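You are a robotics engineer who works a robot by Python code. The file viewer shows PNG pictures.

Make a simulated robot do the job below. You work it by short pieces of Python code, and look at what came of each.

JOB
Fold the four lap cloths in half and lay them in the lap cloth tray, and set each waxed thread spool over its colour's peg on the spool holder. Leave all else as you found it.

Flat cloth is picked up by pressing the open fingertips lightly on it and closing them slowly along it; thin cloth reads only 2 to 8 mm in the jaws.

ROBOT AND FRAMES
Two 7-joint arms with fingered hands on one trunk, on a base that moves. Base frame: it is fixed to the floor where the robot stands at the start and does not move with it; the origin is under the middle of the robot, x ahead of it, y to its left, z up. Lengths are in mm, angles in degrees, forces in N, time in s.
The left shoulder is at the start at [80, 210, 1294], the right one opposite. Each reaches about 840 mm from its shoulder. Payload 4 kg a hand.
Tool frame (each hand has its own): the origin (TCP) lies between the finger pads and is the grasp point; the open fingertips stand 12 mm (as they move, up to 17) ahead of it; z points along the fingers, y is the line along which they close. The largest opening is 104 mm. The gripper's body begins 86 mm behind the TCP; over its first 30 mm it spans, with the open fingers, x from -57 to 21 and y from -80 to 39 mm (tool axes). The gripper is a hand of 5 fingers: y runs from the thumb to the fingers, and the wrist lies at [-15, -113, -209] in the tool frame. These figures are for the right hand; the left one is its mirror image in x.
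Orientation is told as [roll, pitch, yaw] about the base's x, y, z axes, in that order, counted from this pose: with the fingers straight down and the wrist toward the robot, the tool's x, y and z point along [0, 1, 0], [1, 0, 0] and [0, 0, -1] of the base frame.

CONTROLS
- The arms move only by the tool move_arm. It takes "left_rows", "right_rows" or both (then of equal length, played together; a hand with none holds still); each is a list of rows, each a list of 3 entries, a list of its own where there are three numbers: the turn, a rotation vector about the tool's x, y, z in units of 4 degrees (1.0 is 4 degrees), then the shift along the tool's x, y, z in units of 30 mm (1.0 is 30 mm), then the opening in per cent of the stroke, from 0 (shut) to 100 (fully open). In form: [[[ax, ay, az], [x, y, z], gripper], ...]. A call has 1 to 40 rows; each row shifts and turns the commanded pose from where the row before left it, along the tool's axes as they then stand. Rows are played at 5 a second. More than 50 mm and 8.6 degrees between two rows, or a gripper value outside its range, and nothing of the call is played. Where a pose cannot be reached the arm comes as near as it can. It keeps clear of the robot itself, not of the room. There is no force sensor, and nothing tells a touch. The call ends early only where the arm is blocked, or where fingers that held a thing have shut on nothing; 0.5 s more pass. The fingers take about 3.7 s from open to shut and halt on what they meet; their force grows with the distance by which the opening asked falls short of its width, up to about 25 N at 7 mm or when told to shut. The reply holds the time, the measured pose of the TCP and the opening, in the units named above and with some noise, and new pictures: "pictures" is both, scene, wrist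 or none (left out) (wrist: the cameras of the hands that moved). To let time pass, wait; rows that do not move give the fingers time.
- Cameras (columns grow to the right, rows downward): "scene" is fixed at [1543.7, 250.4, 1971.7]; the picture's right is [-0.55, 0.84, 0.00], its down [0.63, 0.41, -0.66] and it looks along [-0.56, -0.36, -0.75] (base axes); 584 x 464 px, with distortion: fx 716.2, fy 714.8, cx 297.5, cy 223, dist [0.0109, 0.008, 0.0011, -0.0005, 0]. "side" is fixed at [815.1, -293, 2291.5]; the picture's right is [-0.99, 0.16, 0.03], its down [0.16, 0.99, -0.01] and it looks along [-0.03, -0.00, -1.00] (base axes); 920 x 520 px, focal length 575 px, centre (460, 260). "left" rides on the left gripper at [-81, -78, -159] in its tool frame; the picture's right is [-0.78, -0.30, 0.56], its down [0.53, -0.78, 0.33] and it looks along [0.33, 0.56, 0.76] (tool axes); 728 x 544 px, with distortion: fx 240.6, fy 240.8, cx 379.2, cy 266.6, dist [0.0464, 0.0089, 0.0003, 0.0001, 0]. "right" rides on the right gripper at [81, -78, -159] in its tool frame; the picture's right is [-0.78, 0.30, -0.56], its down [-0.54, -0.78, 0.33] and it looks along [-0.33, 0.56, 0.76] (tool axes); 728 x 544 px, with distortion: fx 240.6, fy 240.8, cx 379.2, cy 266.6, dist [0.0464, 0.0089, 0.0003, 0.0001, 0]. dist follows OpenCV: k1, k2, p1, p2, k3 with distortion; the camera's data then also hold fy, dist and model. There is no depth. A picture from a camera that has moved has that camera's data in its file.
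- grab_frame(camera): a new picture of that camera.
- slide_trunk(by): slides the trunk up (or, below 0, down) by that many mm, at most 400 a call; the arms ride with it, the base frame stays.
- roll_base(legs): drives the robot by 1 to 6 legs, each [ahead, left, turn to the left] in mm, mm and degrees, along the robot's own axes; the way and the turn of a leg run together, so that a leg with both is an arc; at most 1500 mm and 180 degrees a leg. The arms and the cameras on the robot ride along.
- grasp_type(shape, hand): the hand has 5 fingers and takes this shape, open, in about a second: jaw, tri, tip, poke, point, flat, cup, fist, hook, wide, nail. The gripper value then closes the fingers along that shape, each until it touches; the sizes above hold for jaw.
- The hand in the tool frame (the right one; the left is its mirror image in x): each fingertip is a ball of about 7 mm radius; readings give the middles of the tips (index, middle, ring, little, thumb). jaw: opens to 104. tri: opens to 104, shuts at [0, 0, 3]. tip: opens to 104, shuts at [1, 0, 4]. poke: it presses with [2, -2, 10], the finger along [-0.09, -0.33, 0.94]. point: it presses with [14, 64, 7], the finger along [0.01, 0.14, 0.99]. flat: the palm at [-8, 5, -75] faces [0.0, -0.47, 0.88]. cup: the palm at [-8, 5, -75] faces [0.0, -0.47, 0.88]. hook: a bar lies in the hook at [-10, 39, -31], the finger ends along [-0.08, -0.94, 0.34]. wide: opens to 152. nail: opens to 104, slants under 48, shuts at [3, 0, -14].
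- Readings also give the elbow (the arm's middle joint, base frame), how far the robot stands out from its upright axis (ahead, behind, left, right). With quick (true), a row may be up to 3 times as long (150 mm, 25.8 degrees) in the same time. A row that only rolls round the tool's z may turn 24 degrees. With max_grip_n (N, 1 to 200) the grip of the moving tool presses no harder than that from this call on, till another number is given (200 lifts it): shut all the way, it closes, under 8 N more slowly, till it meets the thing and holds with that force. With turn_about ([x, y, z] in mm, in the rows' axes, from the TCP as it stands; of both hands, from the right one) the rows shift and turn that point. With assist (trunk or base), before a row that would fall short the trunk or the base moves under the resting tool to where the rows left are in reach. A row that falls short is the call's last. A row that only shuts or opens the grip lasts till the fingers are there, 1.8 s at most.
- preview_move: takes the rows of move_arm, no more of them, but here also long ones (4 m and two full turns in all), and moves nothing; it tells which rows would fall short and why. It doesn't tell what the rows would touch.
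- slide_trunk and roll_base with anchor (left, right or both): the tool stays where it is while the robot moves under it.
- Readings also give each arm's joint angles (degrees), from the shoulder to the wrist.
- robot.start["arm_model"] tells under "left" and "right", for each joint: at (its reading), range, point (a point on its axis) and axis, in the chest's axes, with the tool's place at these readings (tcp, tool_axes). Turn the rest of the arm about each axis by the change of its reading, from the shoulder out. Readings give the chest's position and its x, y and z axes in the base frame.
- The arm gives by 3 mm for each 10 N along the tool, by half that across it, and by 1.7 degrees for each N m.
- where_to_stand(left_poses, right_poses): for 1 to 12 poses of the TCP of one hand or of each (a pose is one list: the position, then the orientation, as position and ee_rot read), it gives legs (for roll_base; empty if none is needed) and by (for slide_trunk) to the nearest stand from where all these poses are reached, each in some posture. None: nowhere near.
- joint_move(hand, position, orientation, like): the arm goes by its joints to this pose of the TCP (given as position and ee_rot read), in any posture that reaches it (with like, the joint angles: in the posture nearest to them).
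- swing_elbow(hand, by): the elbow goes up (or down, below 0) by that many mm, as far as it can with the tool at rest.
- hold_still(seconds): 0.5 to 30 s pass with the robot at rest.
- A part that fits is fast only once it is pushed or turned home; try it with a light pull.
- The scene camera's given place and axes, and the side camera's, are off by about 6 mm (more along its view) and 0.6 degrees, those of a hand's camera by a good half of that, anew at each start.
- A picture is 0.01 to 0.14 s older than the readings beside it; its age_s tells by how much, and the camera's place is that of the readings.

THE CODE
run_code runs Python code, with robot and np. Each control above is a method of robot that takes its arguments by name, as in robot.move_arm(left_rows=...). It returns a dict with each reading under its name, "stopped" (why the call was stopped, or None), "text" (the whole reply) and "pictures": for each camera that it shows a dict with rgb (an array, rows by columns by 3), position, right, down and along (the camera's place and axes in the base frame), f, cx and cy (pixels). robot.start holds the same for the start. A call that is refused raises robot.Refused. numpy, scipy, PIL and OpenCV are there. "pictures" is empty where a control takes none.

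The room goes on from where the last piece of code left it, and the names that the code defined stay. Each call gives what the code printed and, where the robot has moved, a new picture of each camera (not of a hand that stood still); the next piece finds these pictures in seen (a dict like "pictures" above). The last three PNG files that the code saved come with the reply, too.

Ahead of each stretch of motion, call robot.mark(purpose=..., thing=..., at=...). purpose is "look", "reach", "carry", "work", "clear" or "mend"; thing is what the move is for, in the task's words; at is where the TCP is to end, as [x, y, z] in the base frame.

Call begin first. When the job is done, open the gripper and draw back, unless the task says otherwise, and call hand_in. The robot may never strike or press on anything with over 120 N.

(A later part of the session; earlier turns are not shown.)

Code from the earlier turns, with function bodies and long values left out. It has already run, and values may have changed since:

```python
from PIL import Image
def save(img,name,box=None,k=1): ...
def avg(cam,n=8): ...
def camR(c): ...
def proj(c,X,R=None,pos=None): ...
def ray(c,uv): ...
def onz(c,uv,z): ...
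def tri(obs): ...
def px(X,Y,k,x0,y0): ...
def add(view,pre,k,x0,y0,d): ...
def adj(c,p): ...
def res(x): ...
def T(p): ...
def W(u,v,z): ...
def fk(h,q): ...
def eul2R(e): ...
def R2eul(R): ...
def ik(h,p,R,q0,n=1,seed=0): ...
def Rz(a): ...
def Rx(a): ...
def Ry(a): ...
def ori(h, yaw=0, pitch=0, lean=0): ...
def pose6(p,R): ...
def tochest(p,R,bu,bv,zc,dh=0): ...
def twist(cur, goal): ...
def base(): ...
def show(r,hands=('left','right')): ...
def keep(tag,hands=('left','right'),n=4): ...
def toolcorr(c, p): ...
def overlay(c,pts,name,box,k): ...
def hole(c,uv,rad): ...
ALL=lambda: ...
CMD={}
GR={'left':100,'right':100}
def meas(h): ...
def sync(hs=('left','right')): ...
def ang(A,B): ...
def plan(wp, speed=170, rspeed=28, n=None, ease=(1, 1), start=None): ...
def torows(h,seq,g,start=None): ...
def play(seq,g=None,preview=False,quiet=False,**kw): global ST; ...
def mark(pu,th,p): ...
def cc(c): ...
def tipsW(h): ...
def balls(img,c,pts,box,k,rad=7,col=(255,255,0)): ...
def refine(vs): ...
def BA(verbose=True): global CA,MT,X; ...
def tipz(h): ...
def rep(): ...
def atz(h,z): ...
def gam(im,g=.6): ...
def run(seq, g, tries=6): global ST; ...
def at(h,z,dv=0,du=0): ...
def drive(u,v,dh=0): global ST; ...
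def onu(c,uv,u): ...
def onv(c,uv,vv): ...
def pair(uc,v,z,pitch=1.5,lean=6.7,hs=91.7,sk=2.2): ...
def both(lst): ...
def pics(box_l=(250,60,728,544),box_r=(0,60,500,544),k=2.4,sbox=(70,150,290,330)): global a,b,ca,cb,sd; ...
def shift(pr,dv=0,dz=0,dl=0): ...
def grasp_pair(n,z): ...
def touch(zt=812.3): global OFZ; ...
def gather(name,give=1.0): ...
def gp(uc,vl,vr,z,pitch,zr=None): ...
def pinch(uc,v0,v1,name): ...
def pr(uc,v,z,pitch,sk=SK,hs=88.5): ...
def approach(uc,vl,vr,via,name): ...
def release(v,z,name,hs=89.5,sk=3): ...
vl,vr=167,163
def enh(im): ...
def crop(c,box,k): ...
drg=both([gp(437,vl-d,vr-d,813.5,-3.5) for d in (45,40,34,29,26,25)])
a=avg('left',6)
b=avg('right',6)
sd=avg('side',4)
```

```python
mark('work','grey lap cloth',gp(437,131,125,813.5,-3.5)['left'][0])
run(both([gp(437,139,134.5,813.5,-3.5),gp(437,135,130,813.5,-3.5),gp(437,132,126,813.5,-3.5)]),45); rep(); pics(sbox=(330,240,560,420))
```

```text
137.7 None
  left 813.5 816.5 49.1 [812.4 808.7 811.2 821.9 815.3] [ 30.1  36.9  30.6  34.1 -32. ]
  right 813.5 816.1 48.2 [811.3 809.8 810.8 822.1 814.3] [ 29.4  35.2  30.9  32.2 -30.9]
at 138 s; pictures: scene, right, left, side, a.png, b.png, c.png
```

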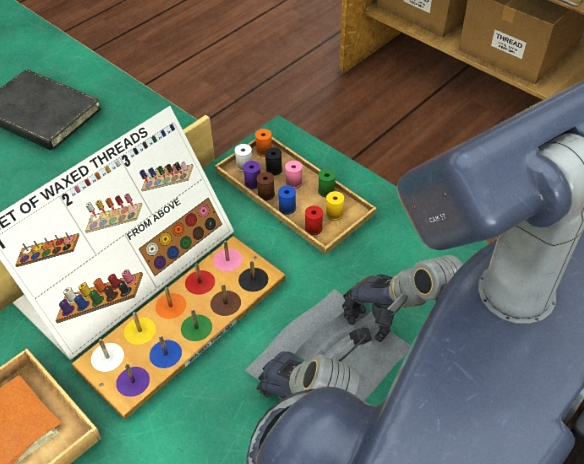

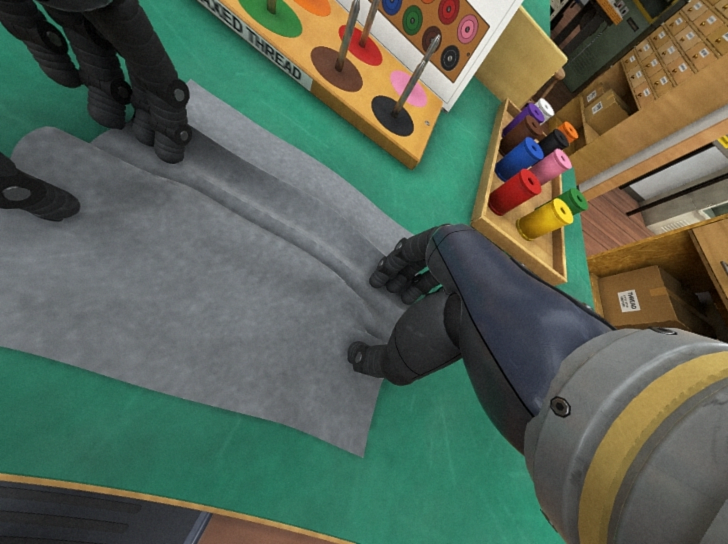

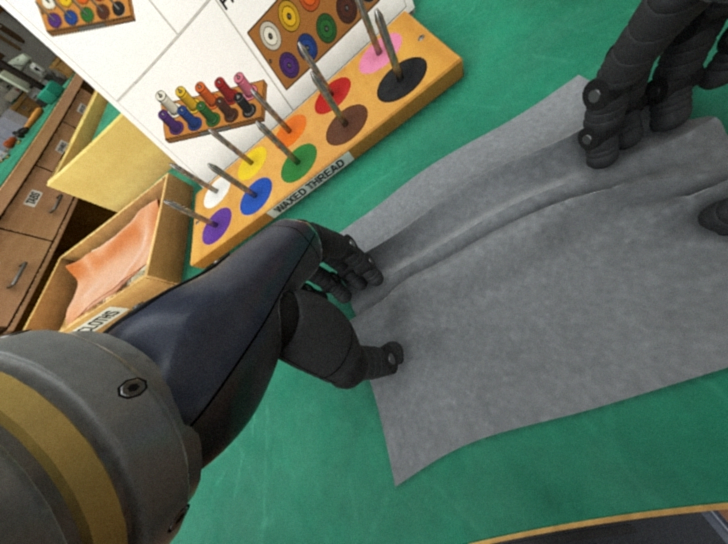

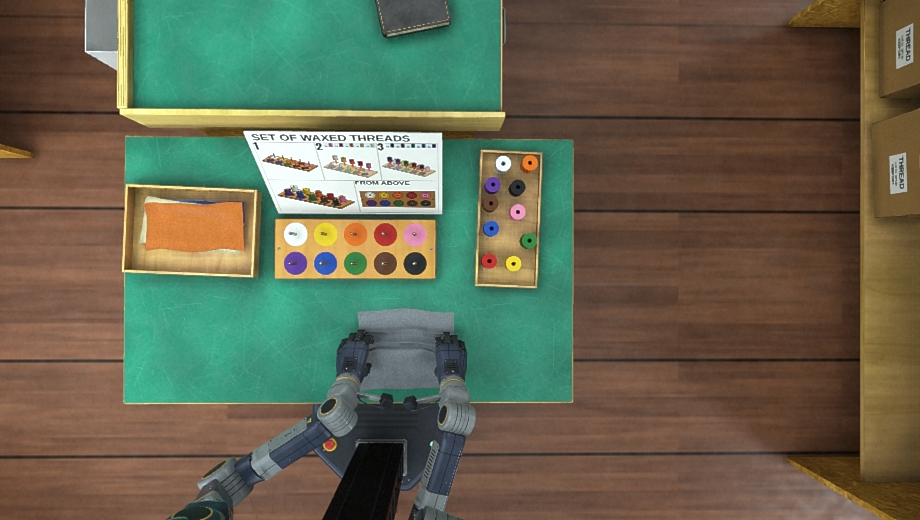

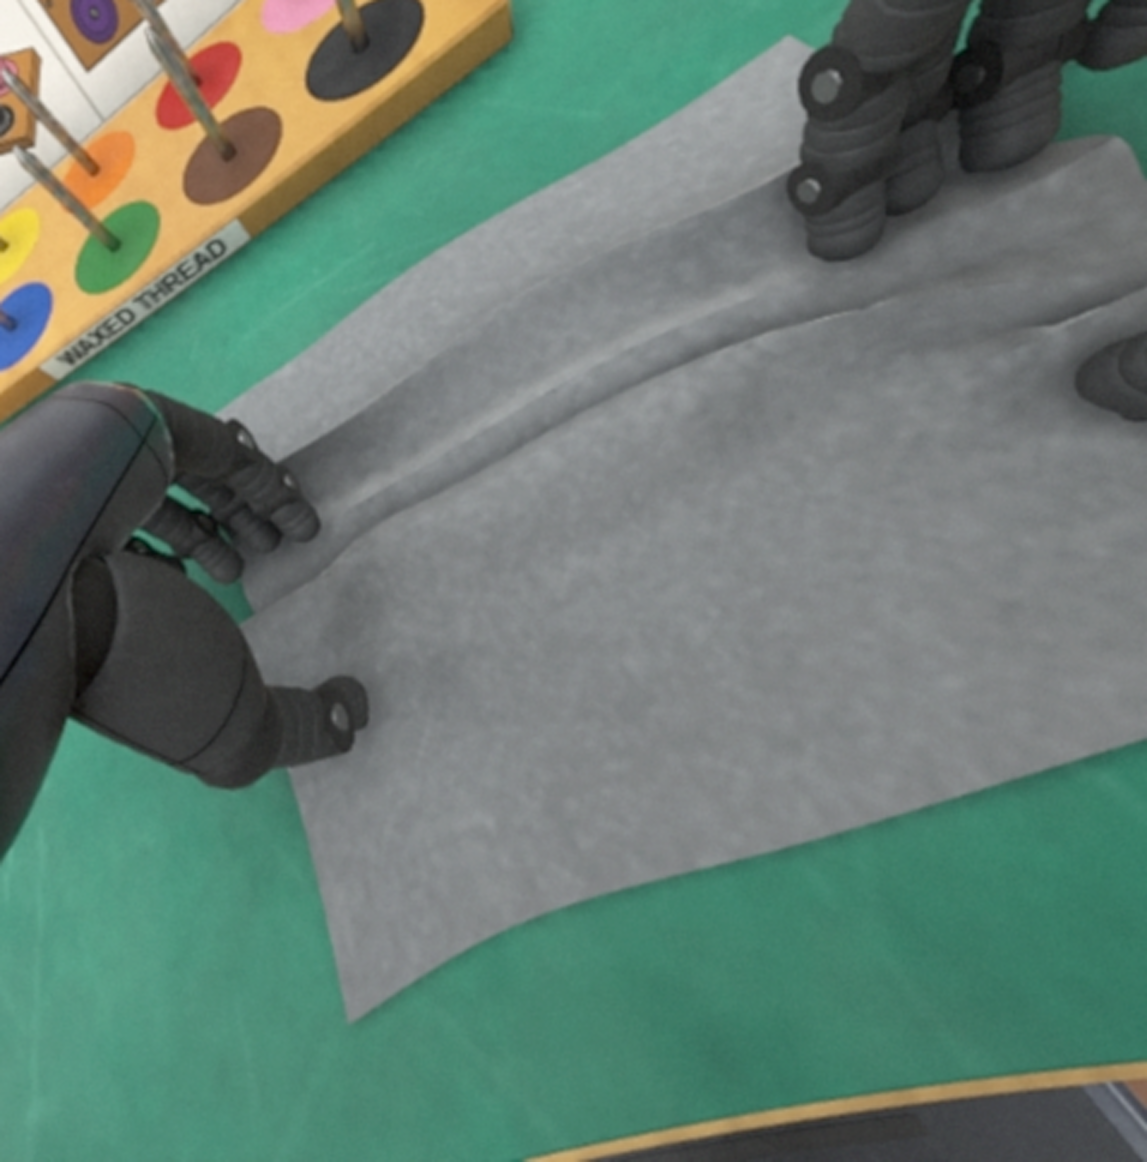

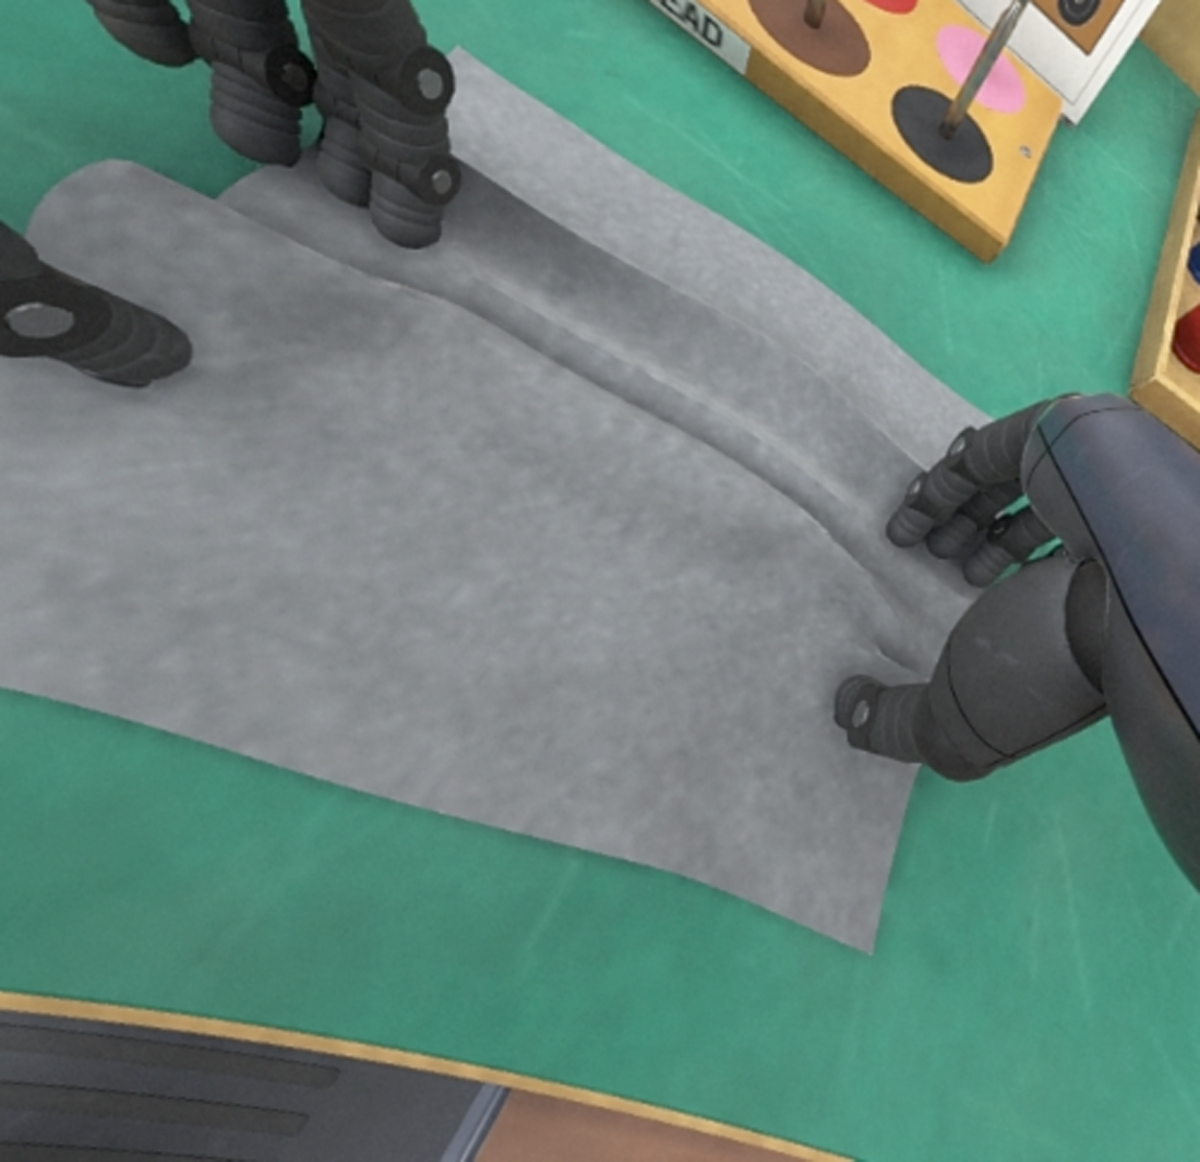

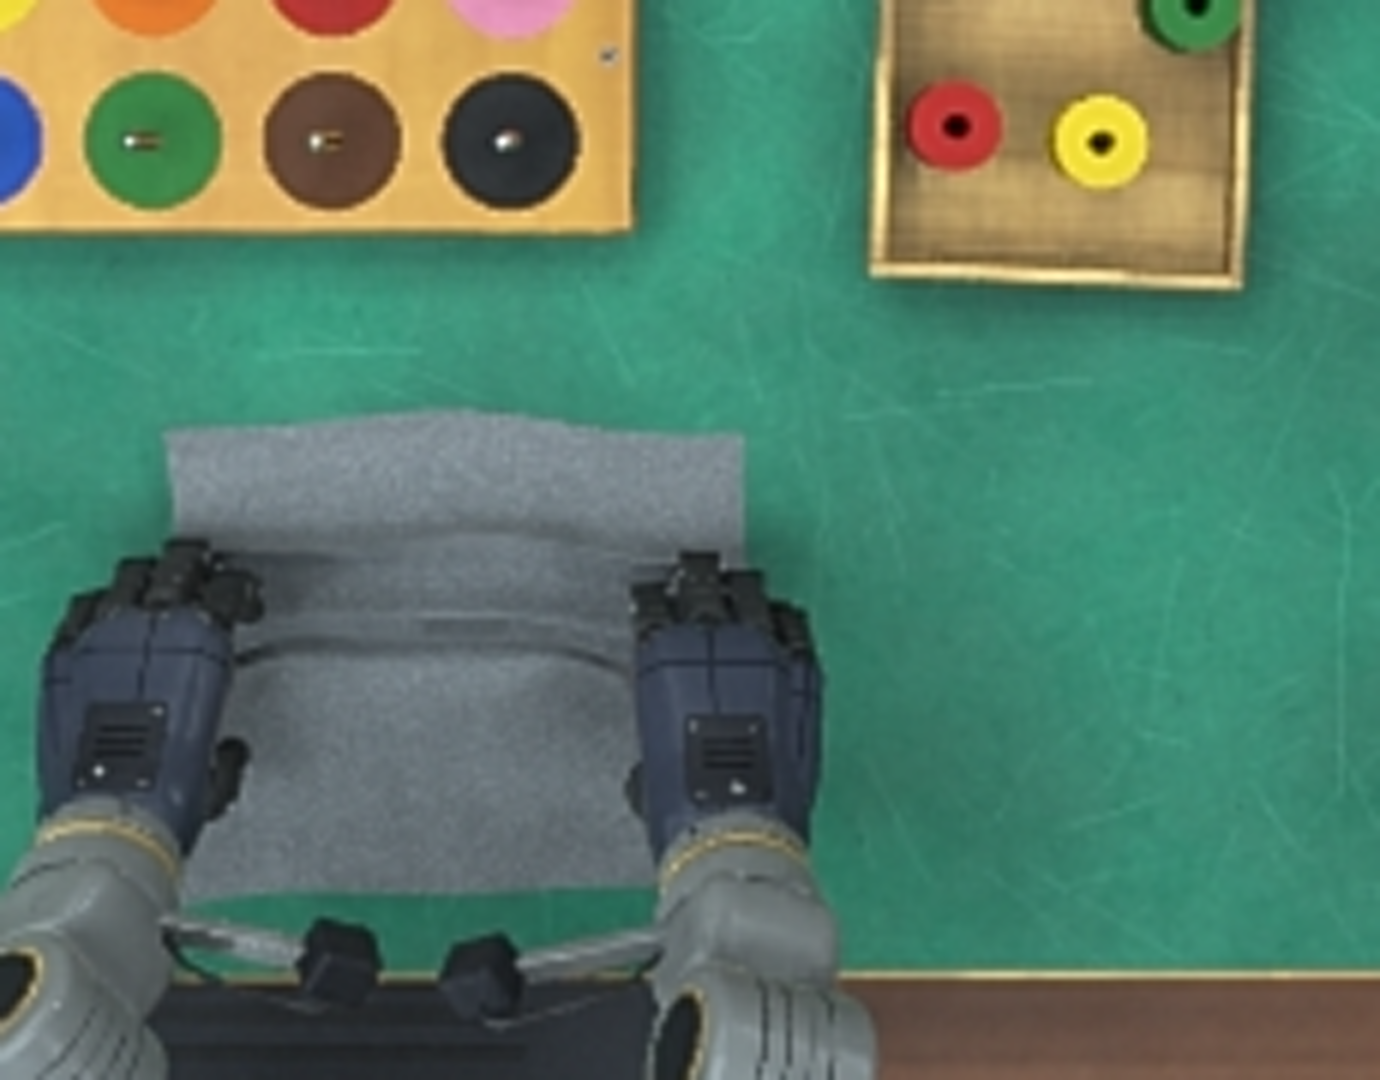

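```python
pinch(437,(132,126),(142,137),'grey'); pics(sbox=(330,240,560,420))
```

```text
141.9 None
  left 812.9 814.7 6.0 [811.8 810.8 810.  821.2 815.1] [11.1 10.3  7.9  8.1 -3.2]
  right 812.9 814.8 3.0 [811.2 810.6 810.9 821.5 815.2] [10.7  9.   5.1  6.8 -1.1]
at 142 s; pictures: scene, right, left, side, a.png, b.png, c.png
```

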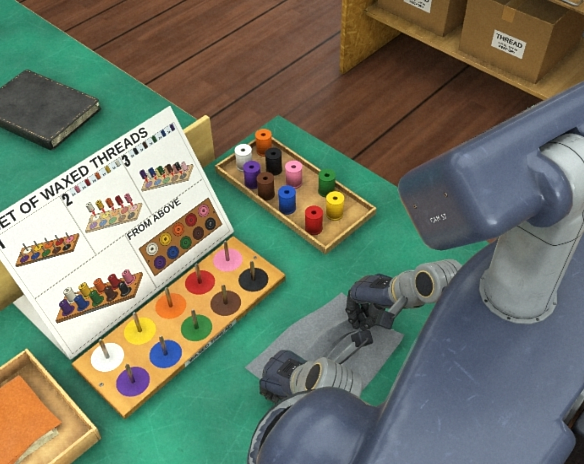

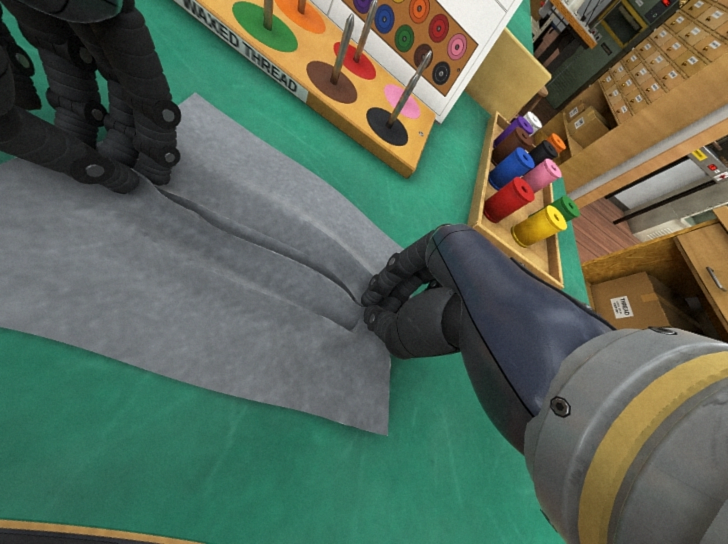

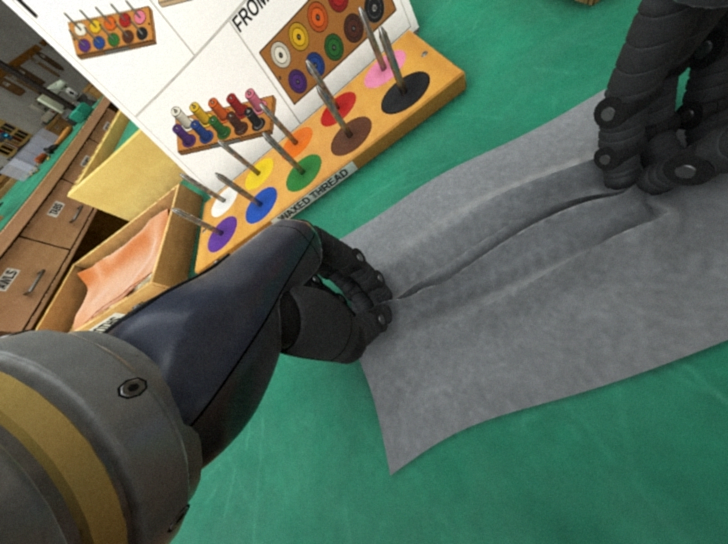

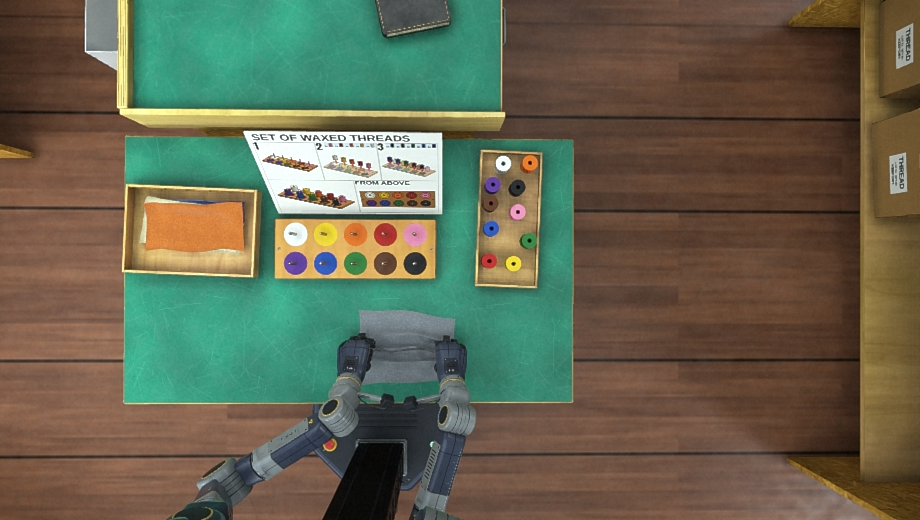

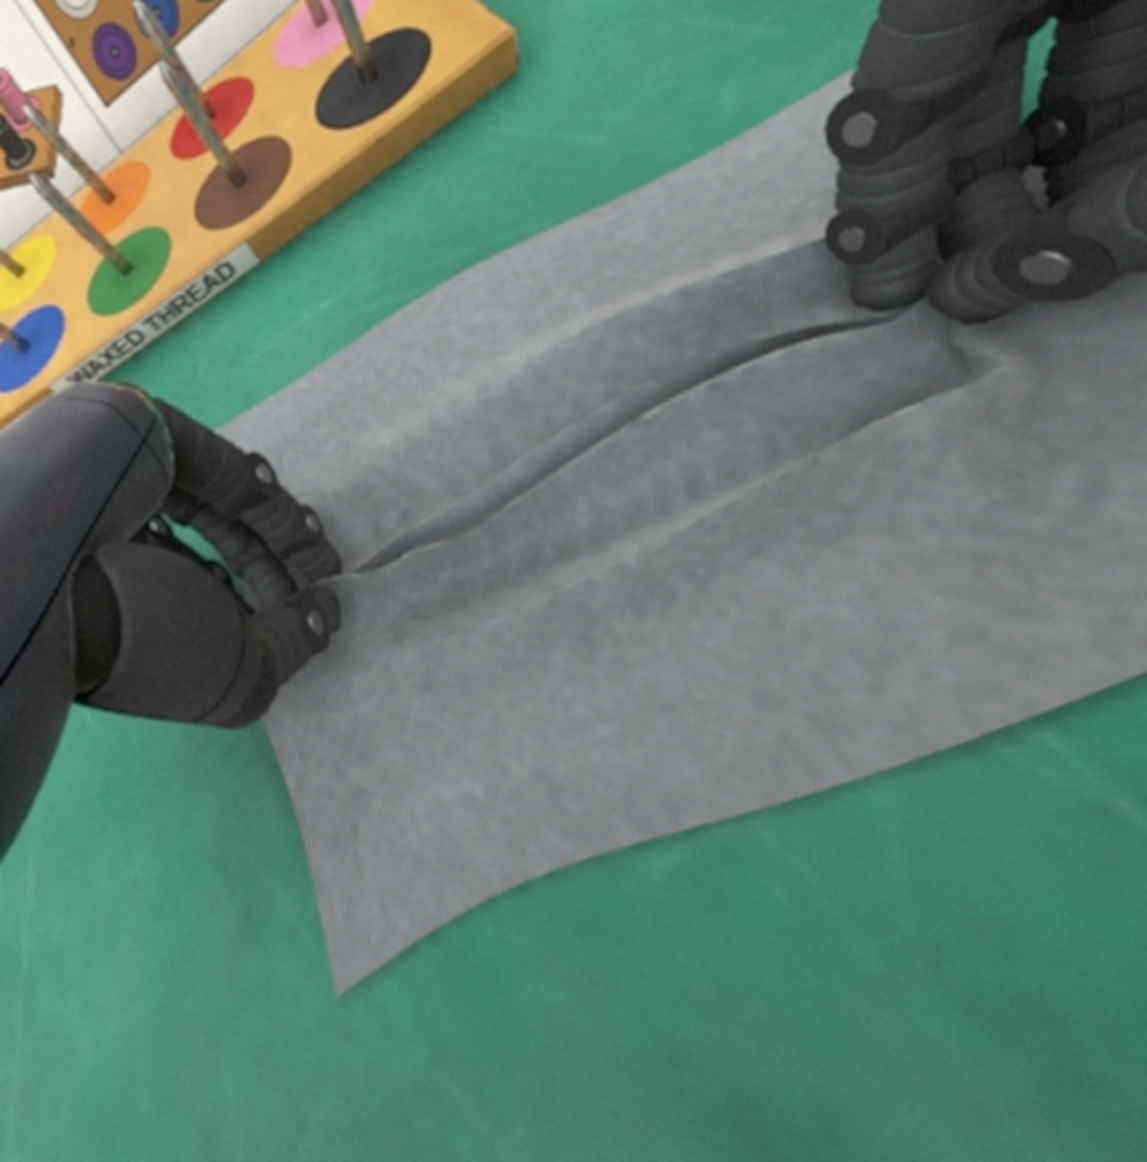

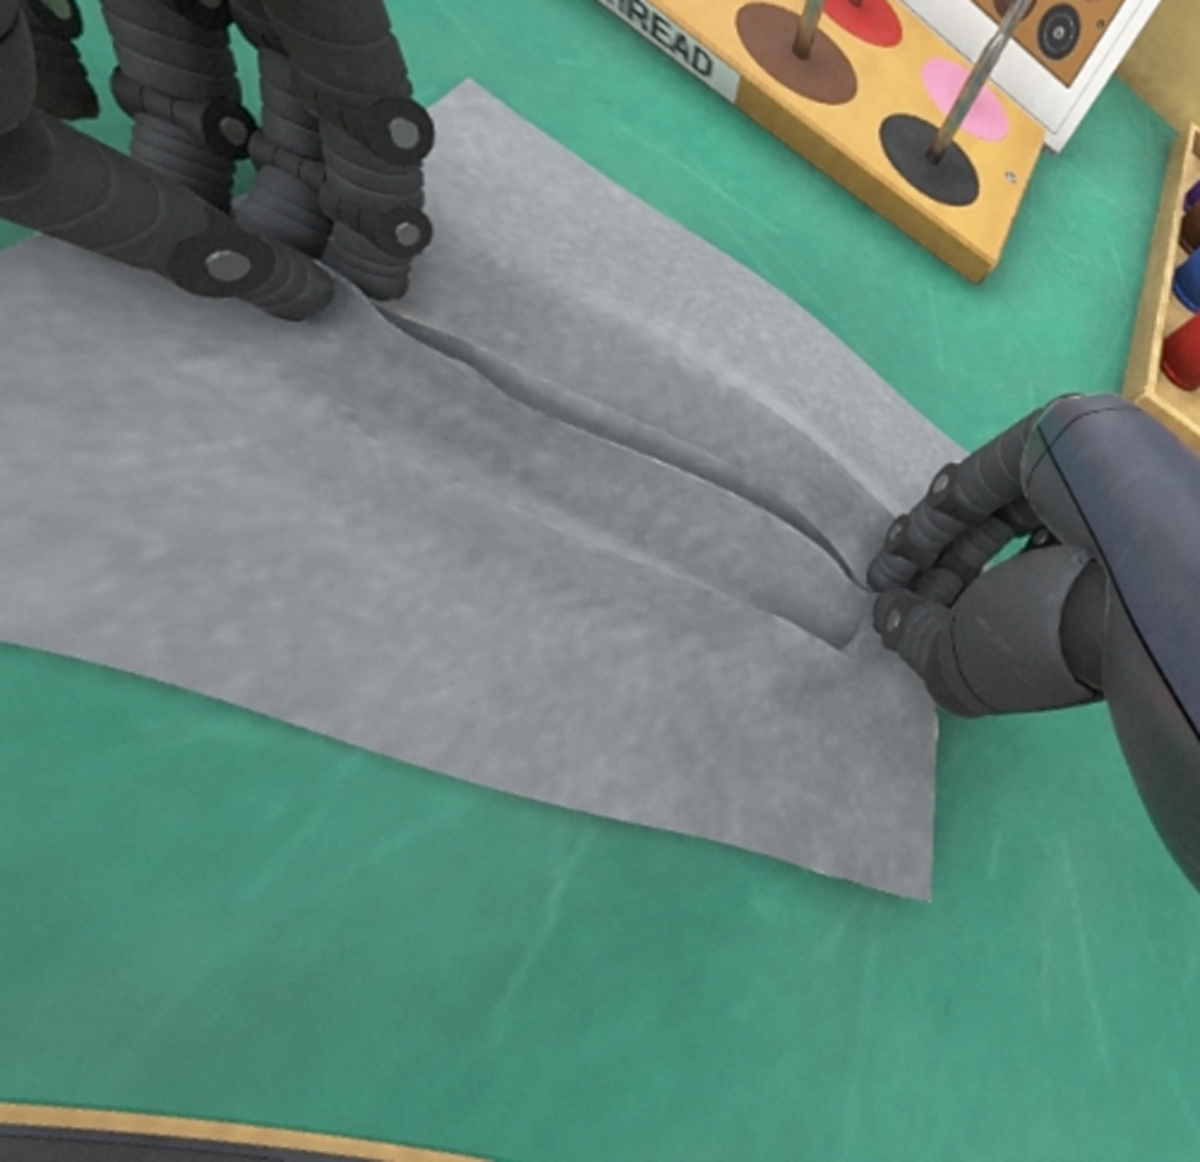

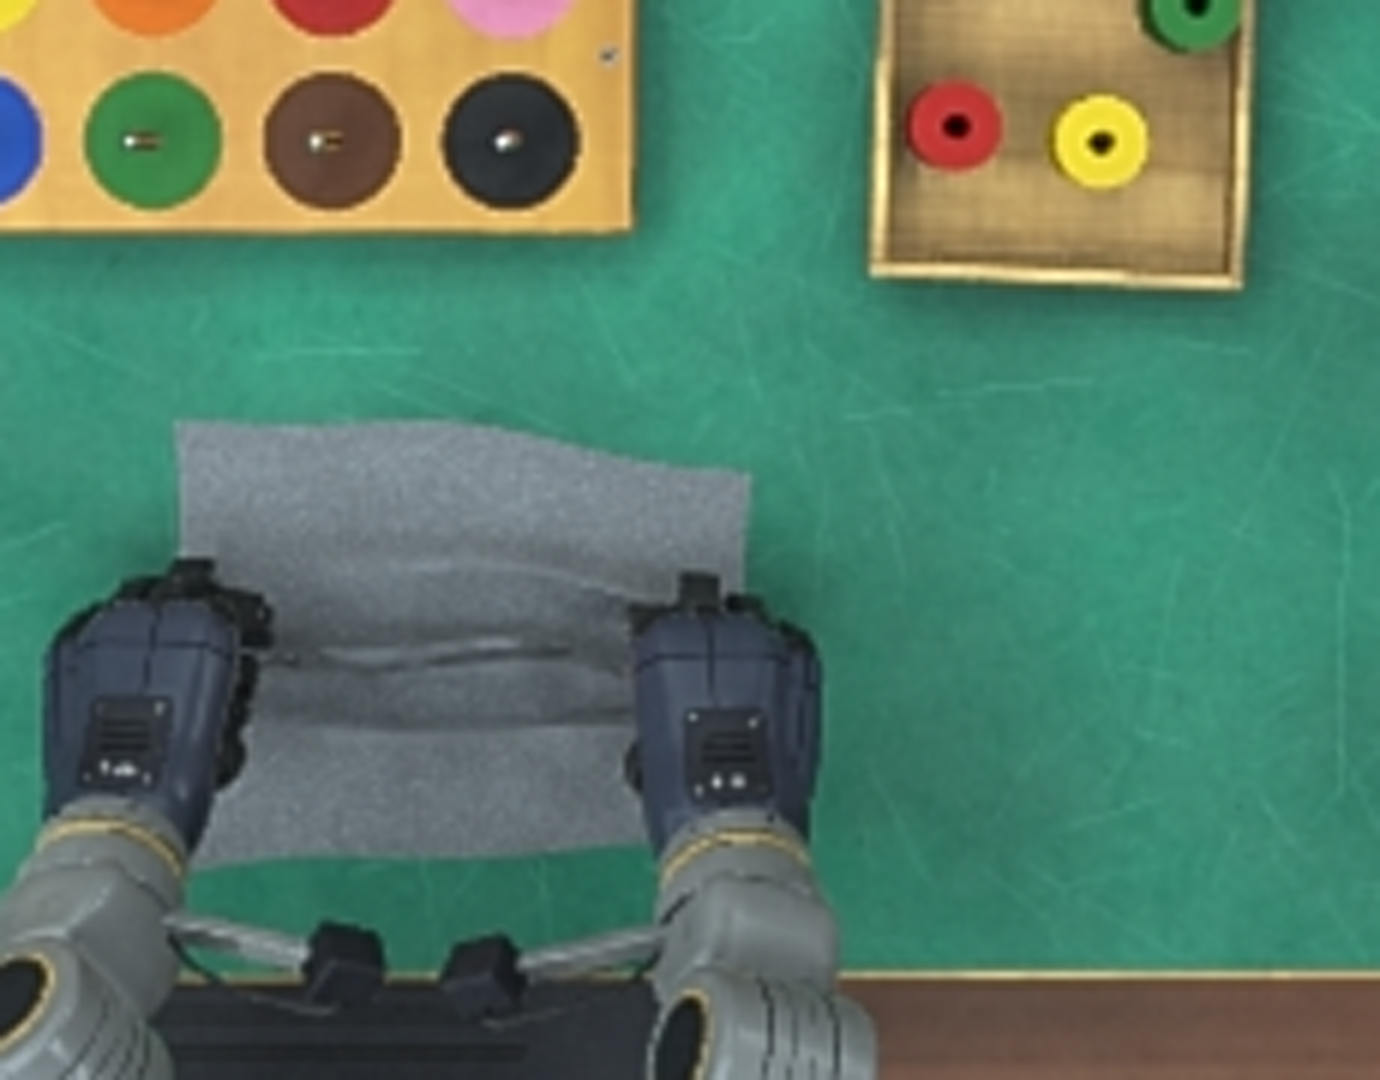

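```python
mark('work','grey lap cloth',pr(437,140,940,1.5,2.5,89.5)['left'][0])
seq=plan(both([pr(437,139.5,845,0.5,2.5,91)]),speed=60)
run(seq,0); rep(); pics(sbox=(330,240,560,420))
```

```text
143.9 None
  left 845.0 845.0 3.4 [841.5 840.  841.2 852.1 844.7] [11.8  9.7  5.1  6.1 -2.8]
  right 845.0 845.4 3.1 [841.8 841.4 841.6 852.1 844.6] [10.4  9.7  5.1  6.8 -1.4]
at 144 s; pictures: scene, right, left, side, a.png, b.png, c.png
```

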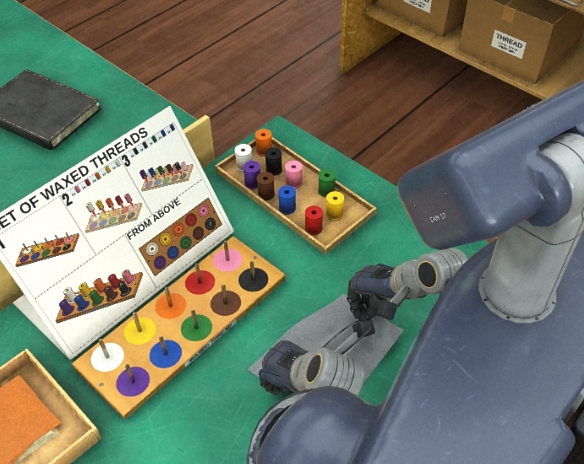

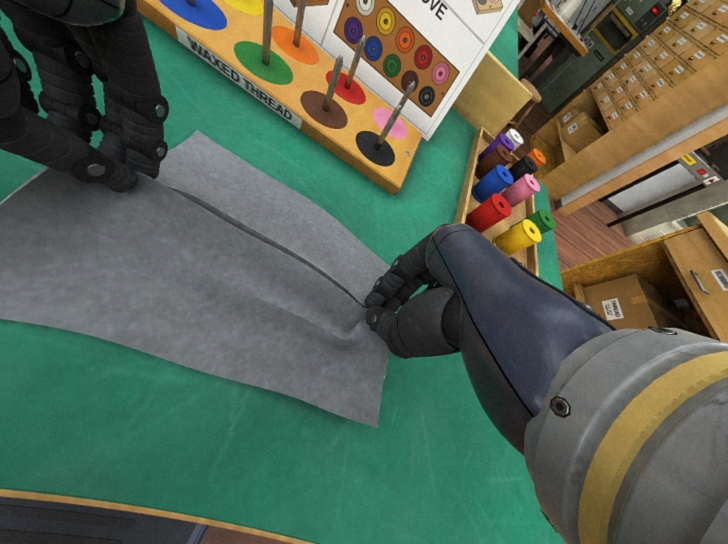

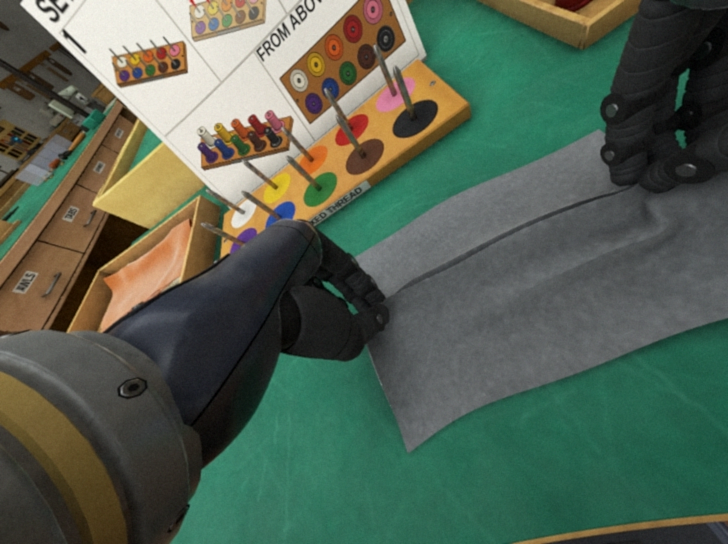

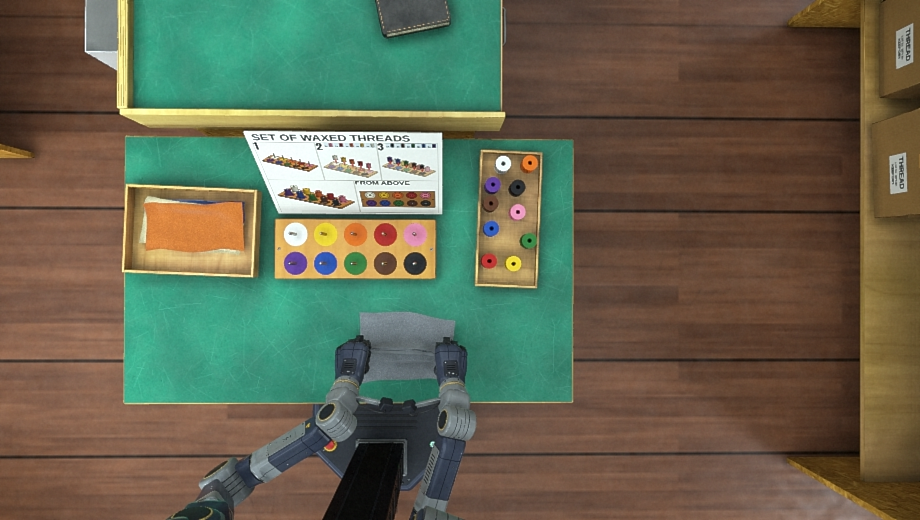

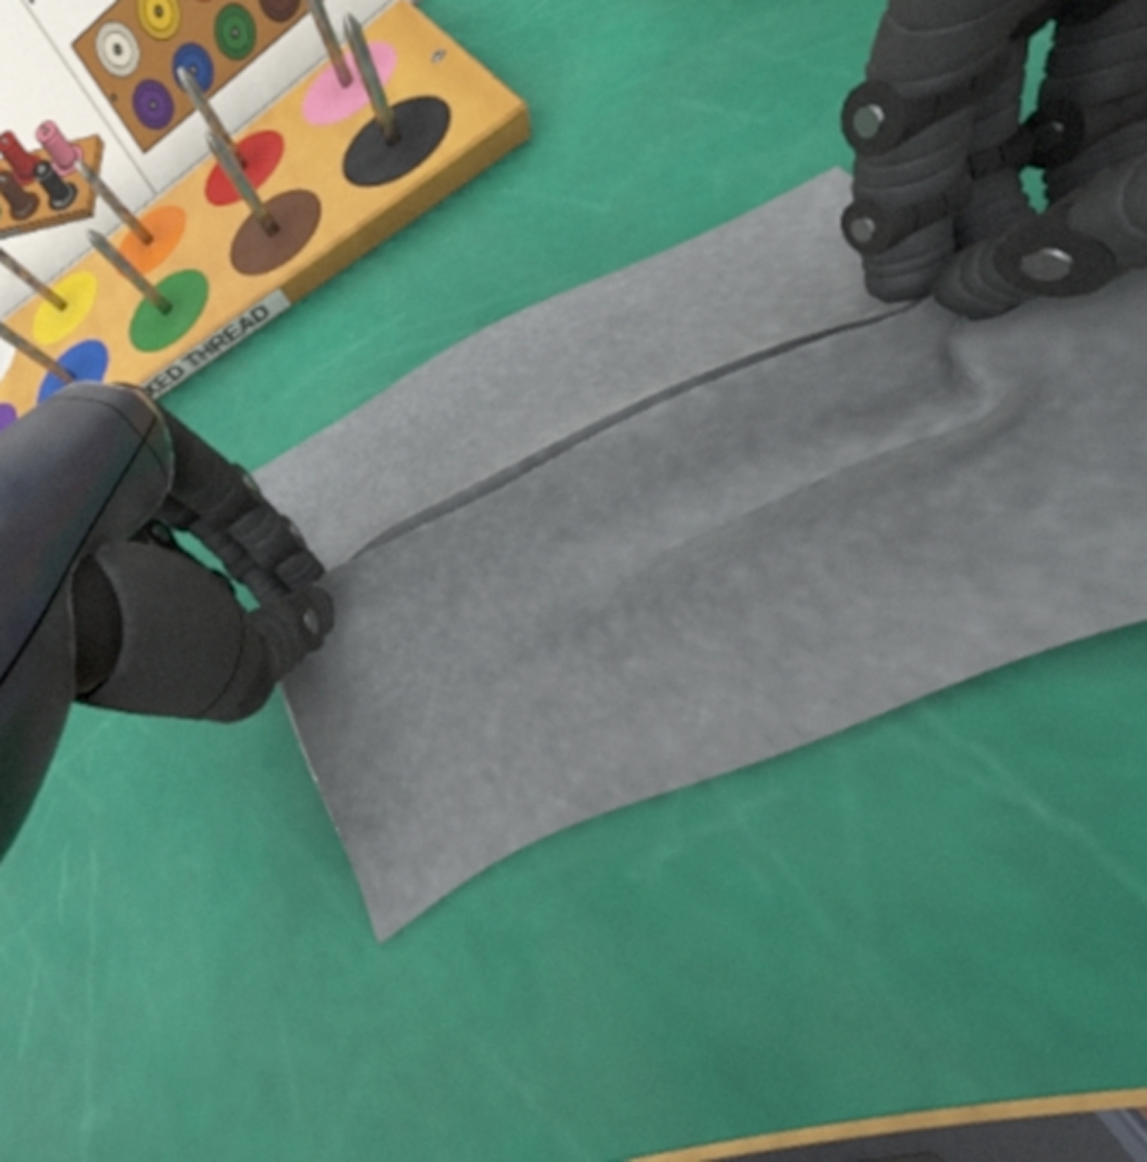

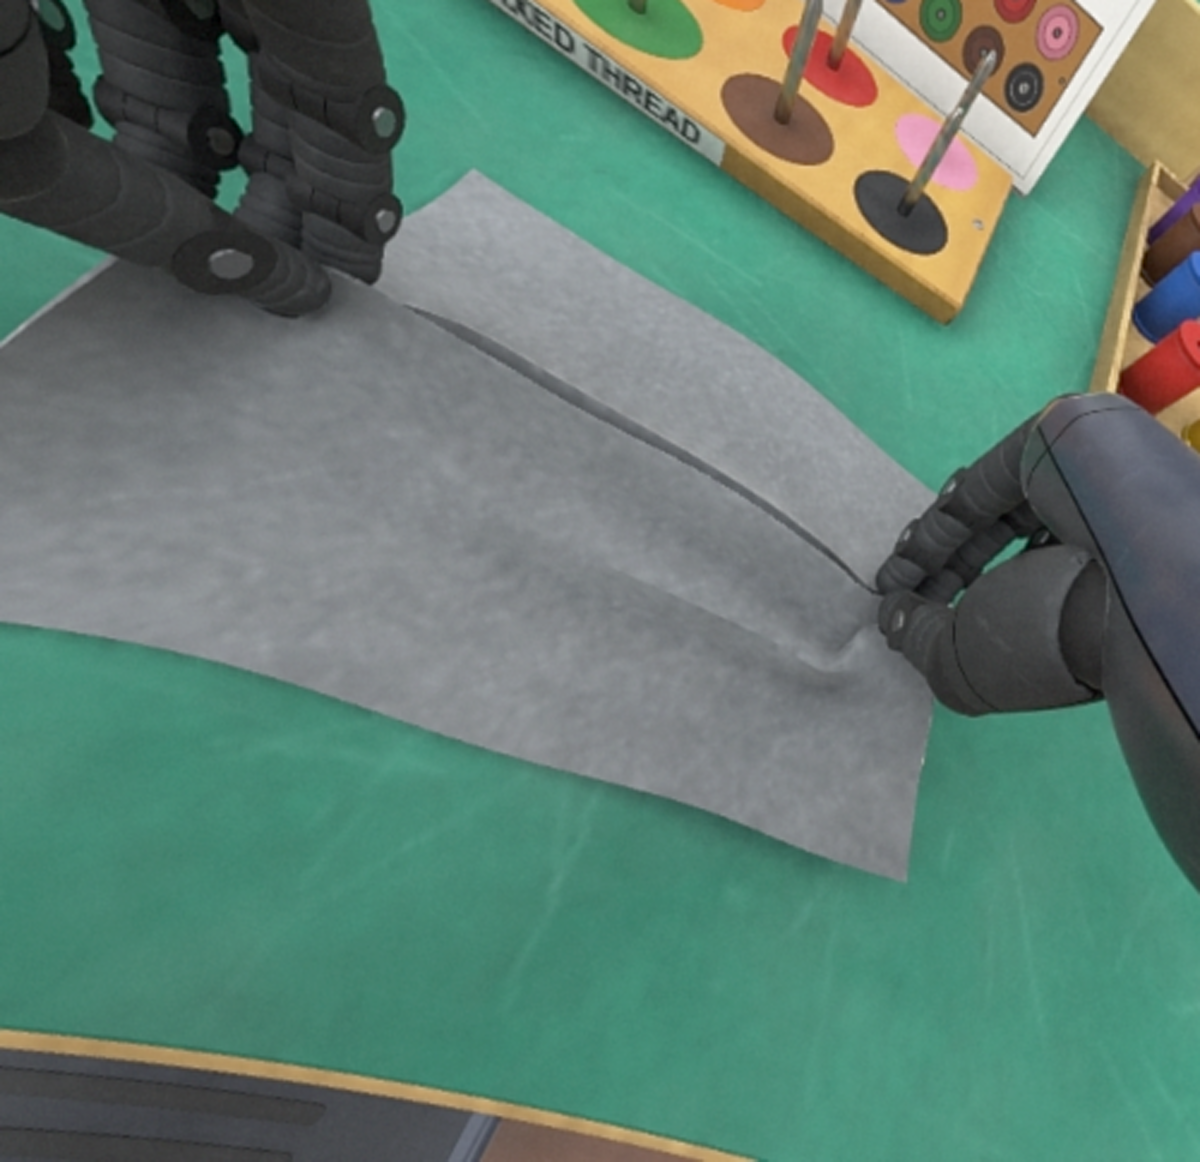

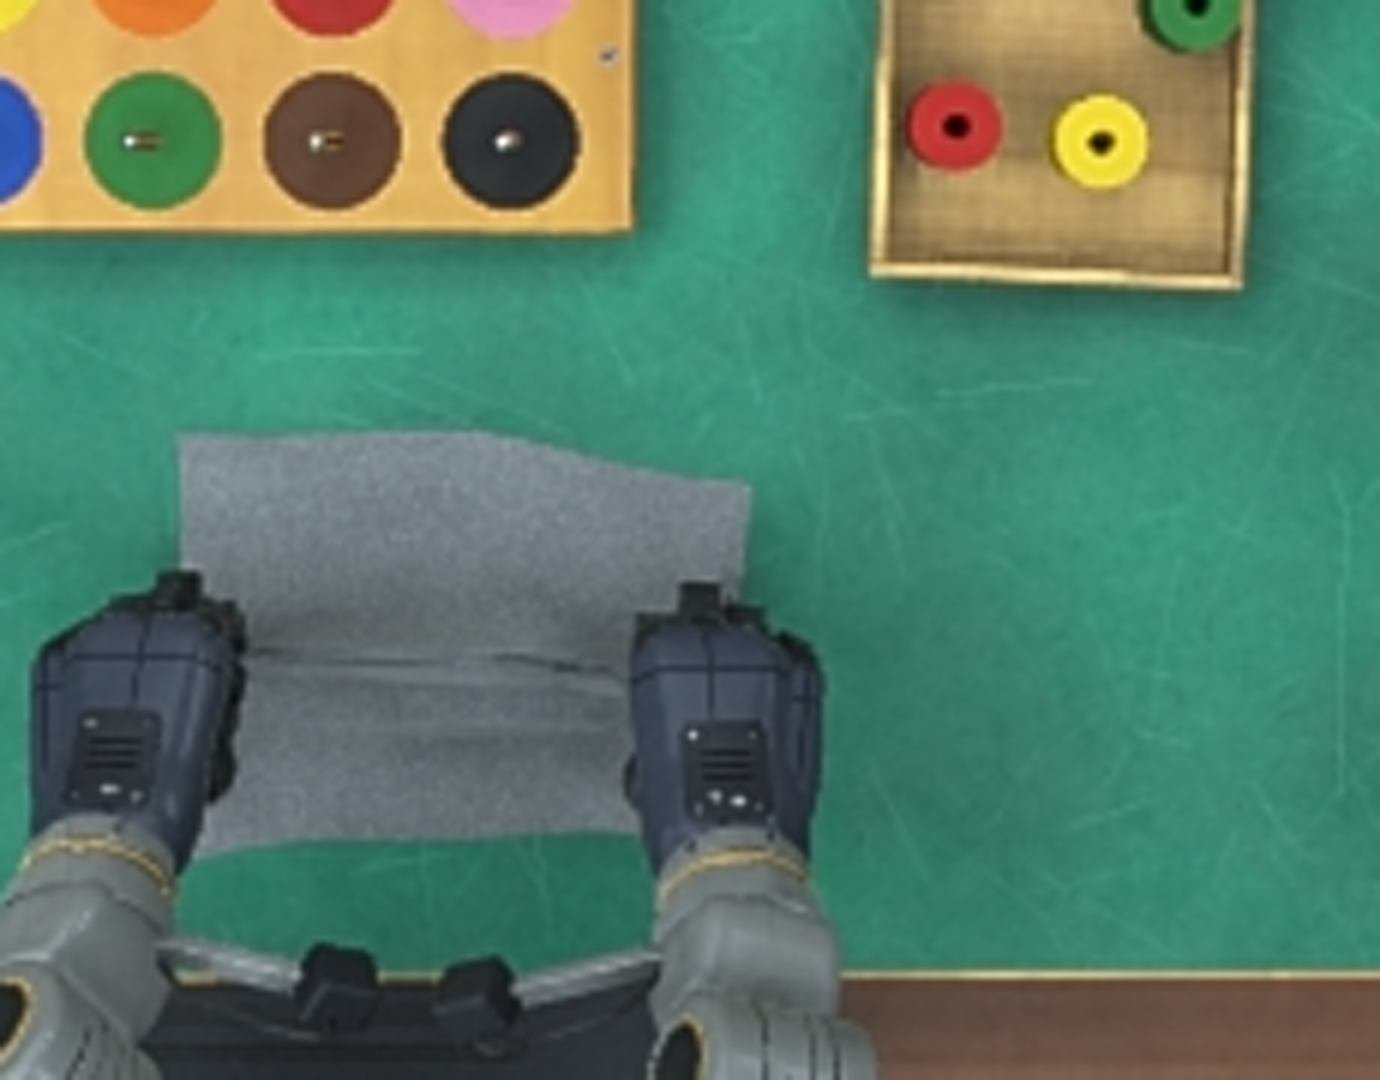

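```python
seq=plan(both([pr(437,139.5,944,2.5,3,89.5)]),speed=110)
run(seq,0); rep(); pics(box_l=(250,100,728,544),box_r=(0,100,500,544),sbox=(330,240,560,420))
```

```text
145.7 None
  left 944.0 943.3 3.4 [940.2 938.7 939.6 950.6 942.9] [11.8  9.7  5.1  6.1 -2.8]
  right 944.0 944.0 3.1 [940.7 940.3 940.2 950.7 943.2] [10.4  9.7  5.1  6.8 -1.4]
at 146 s; pictures: scene, right, left, side, a.png, b.png, c.png
```

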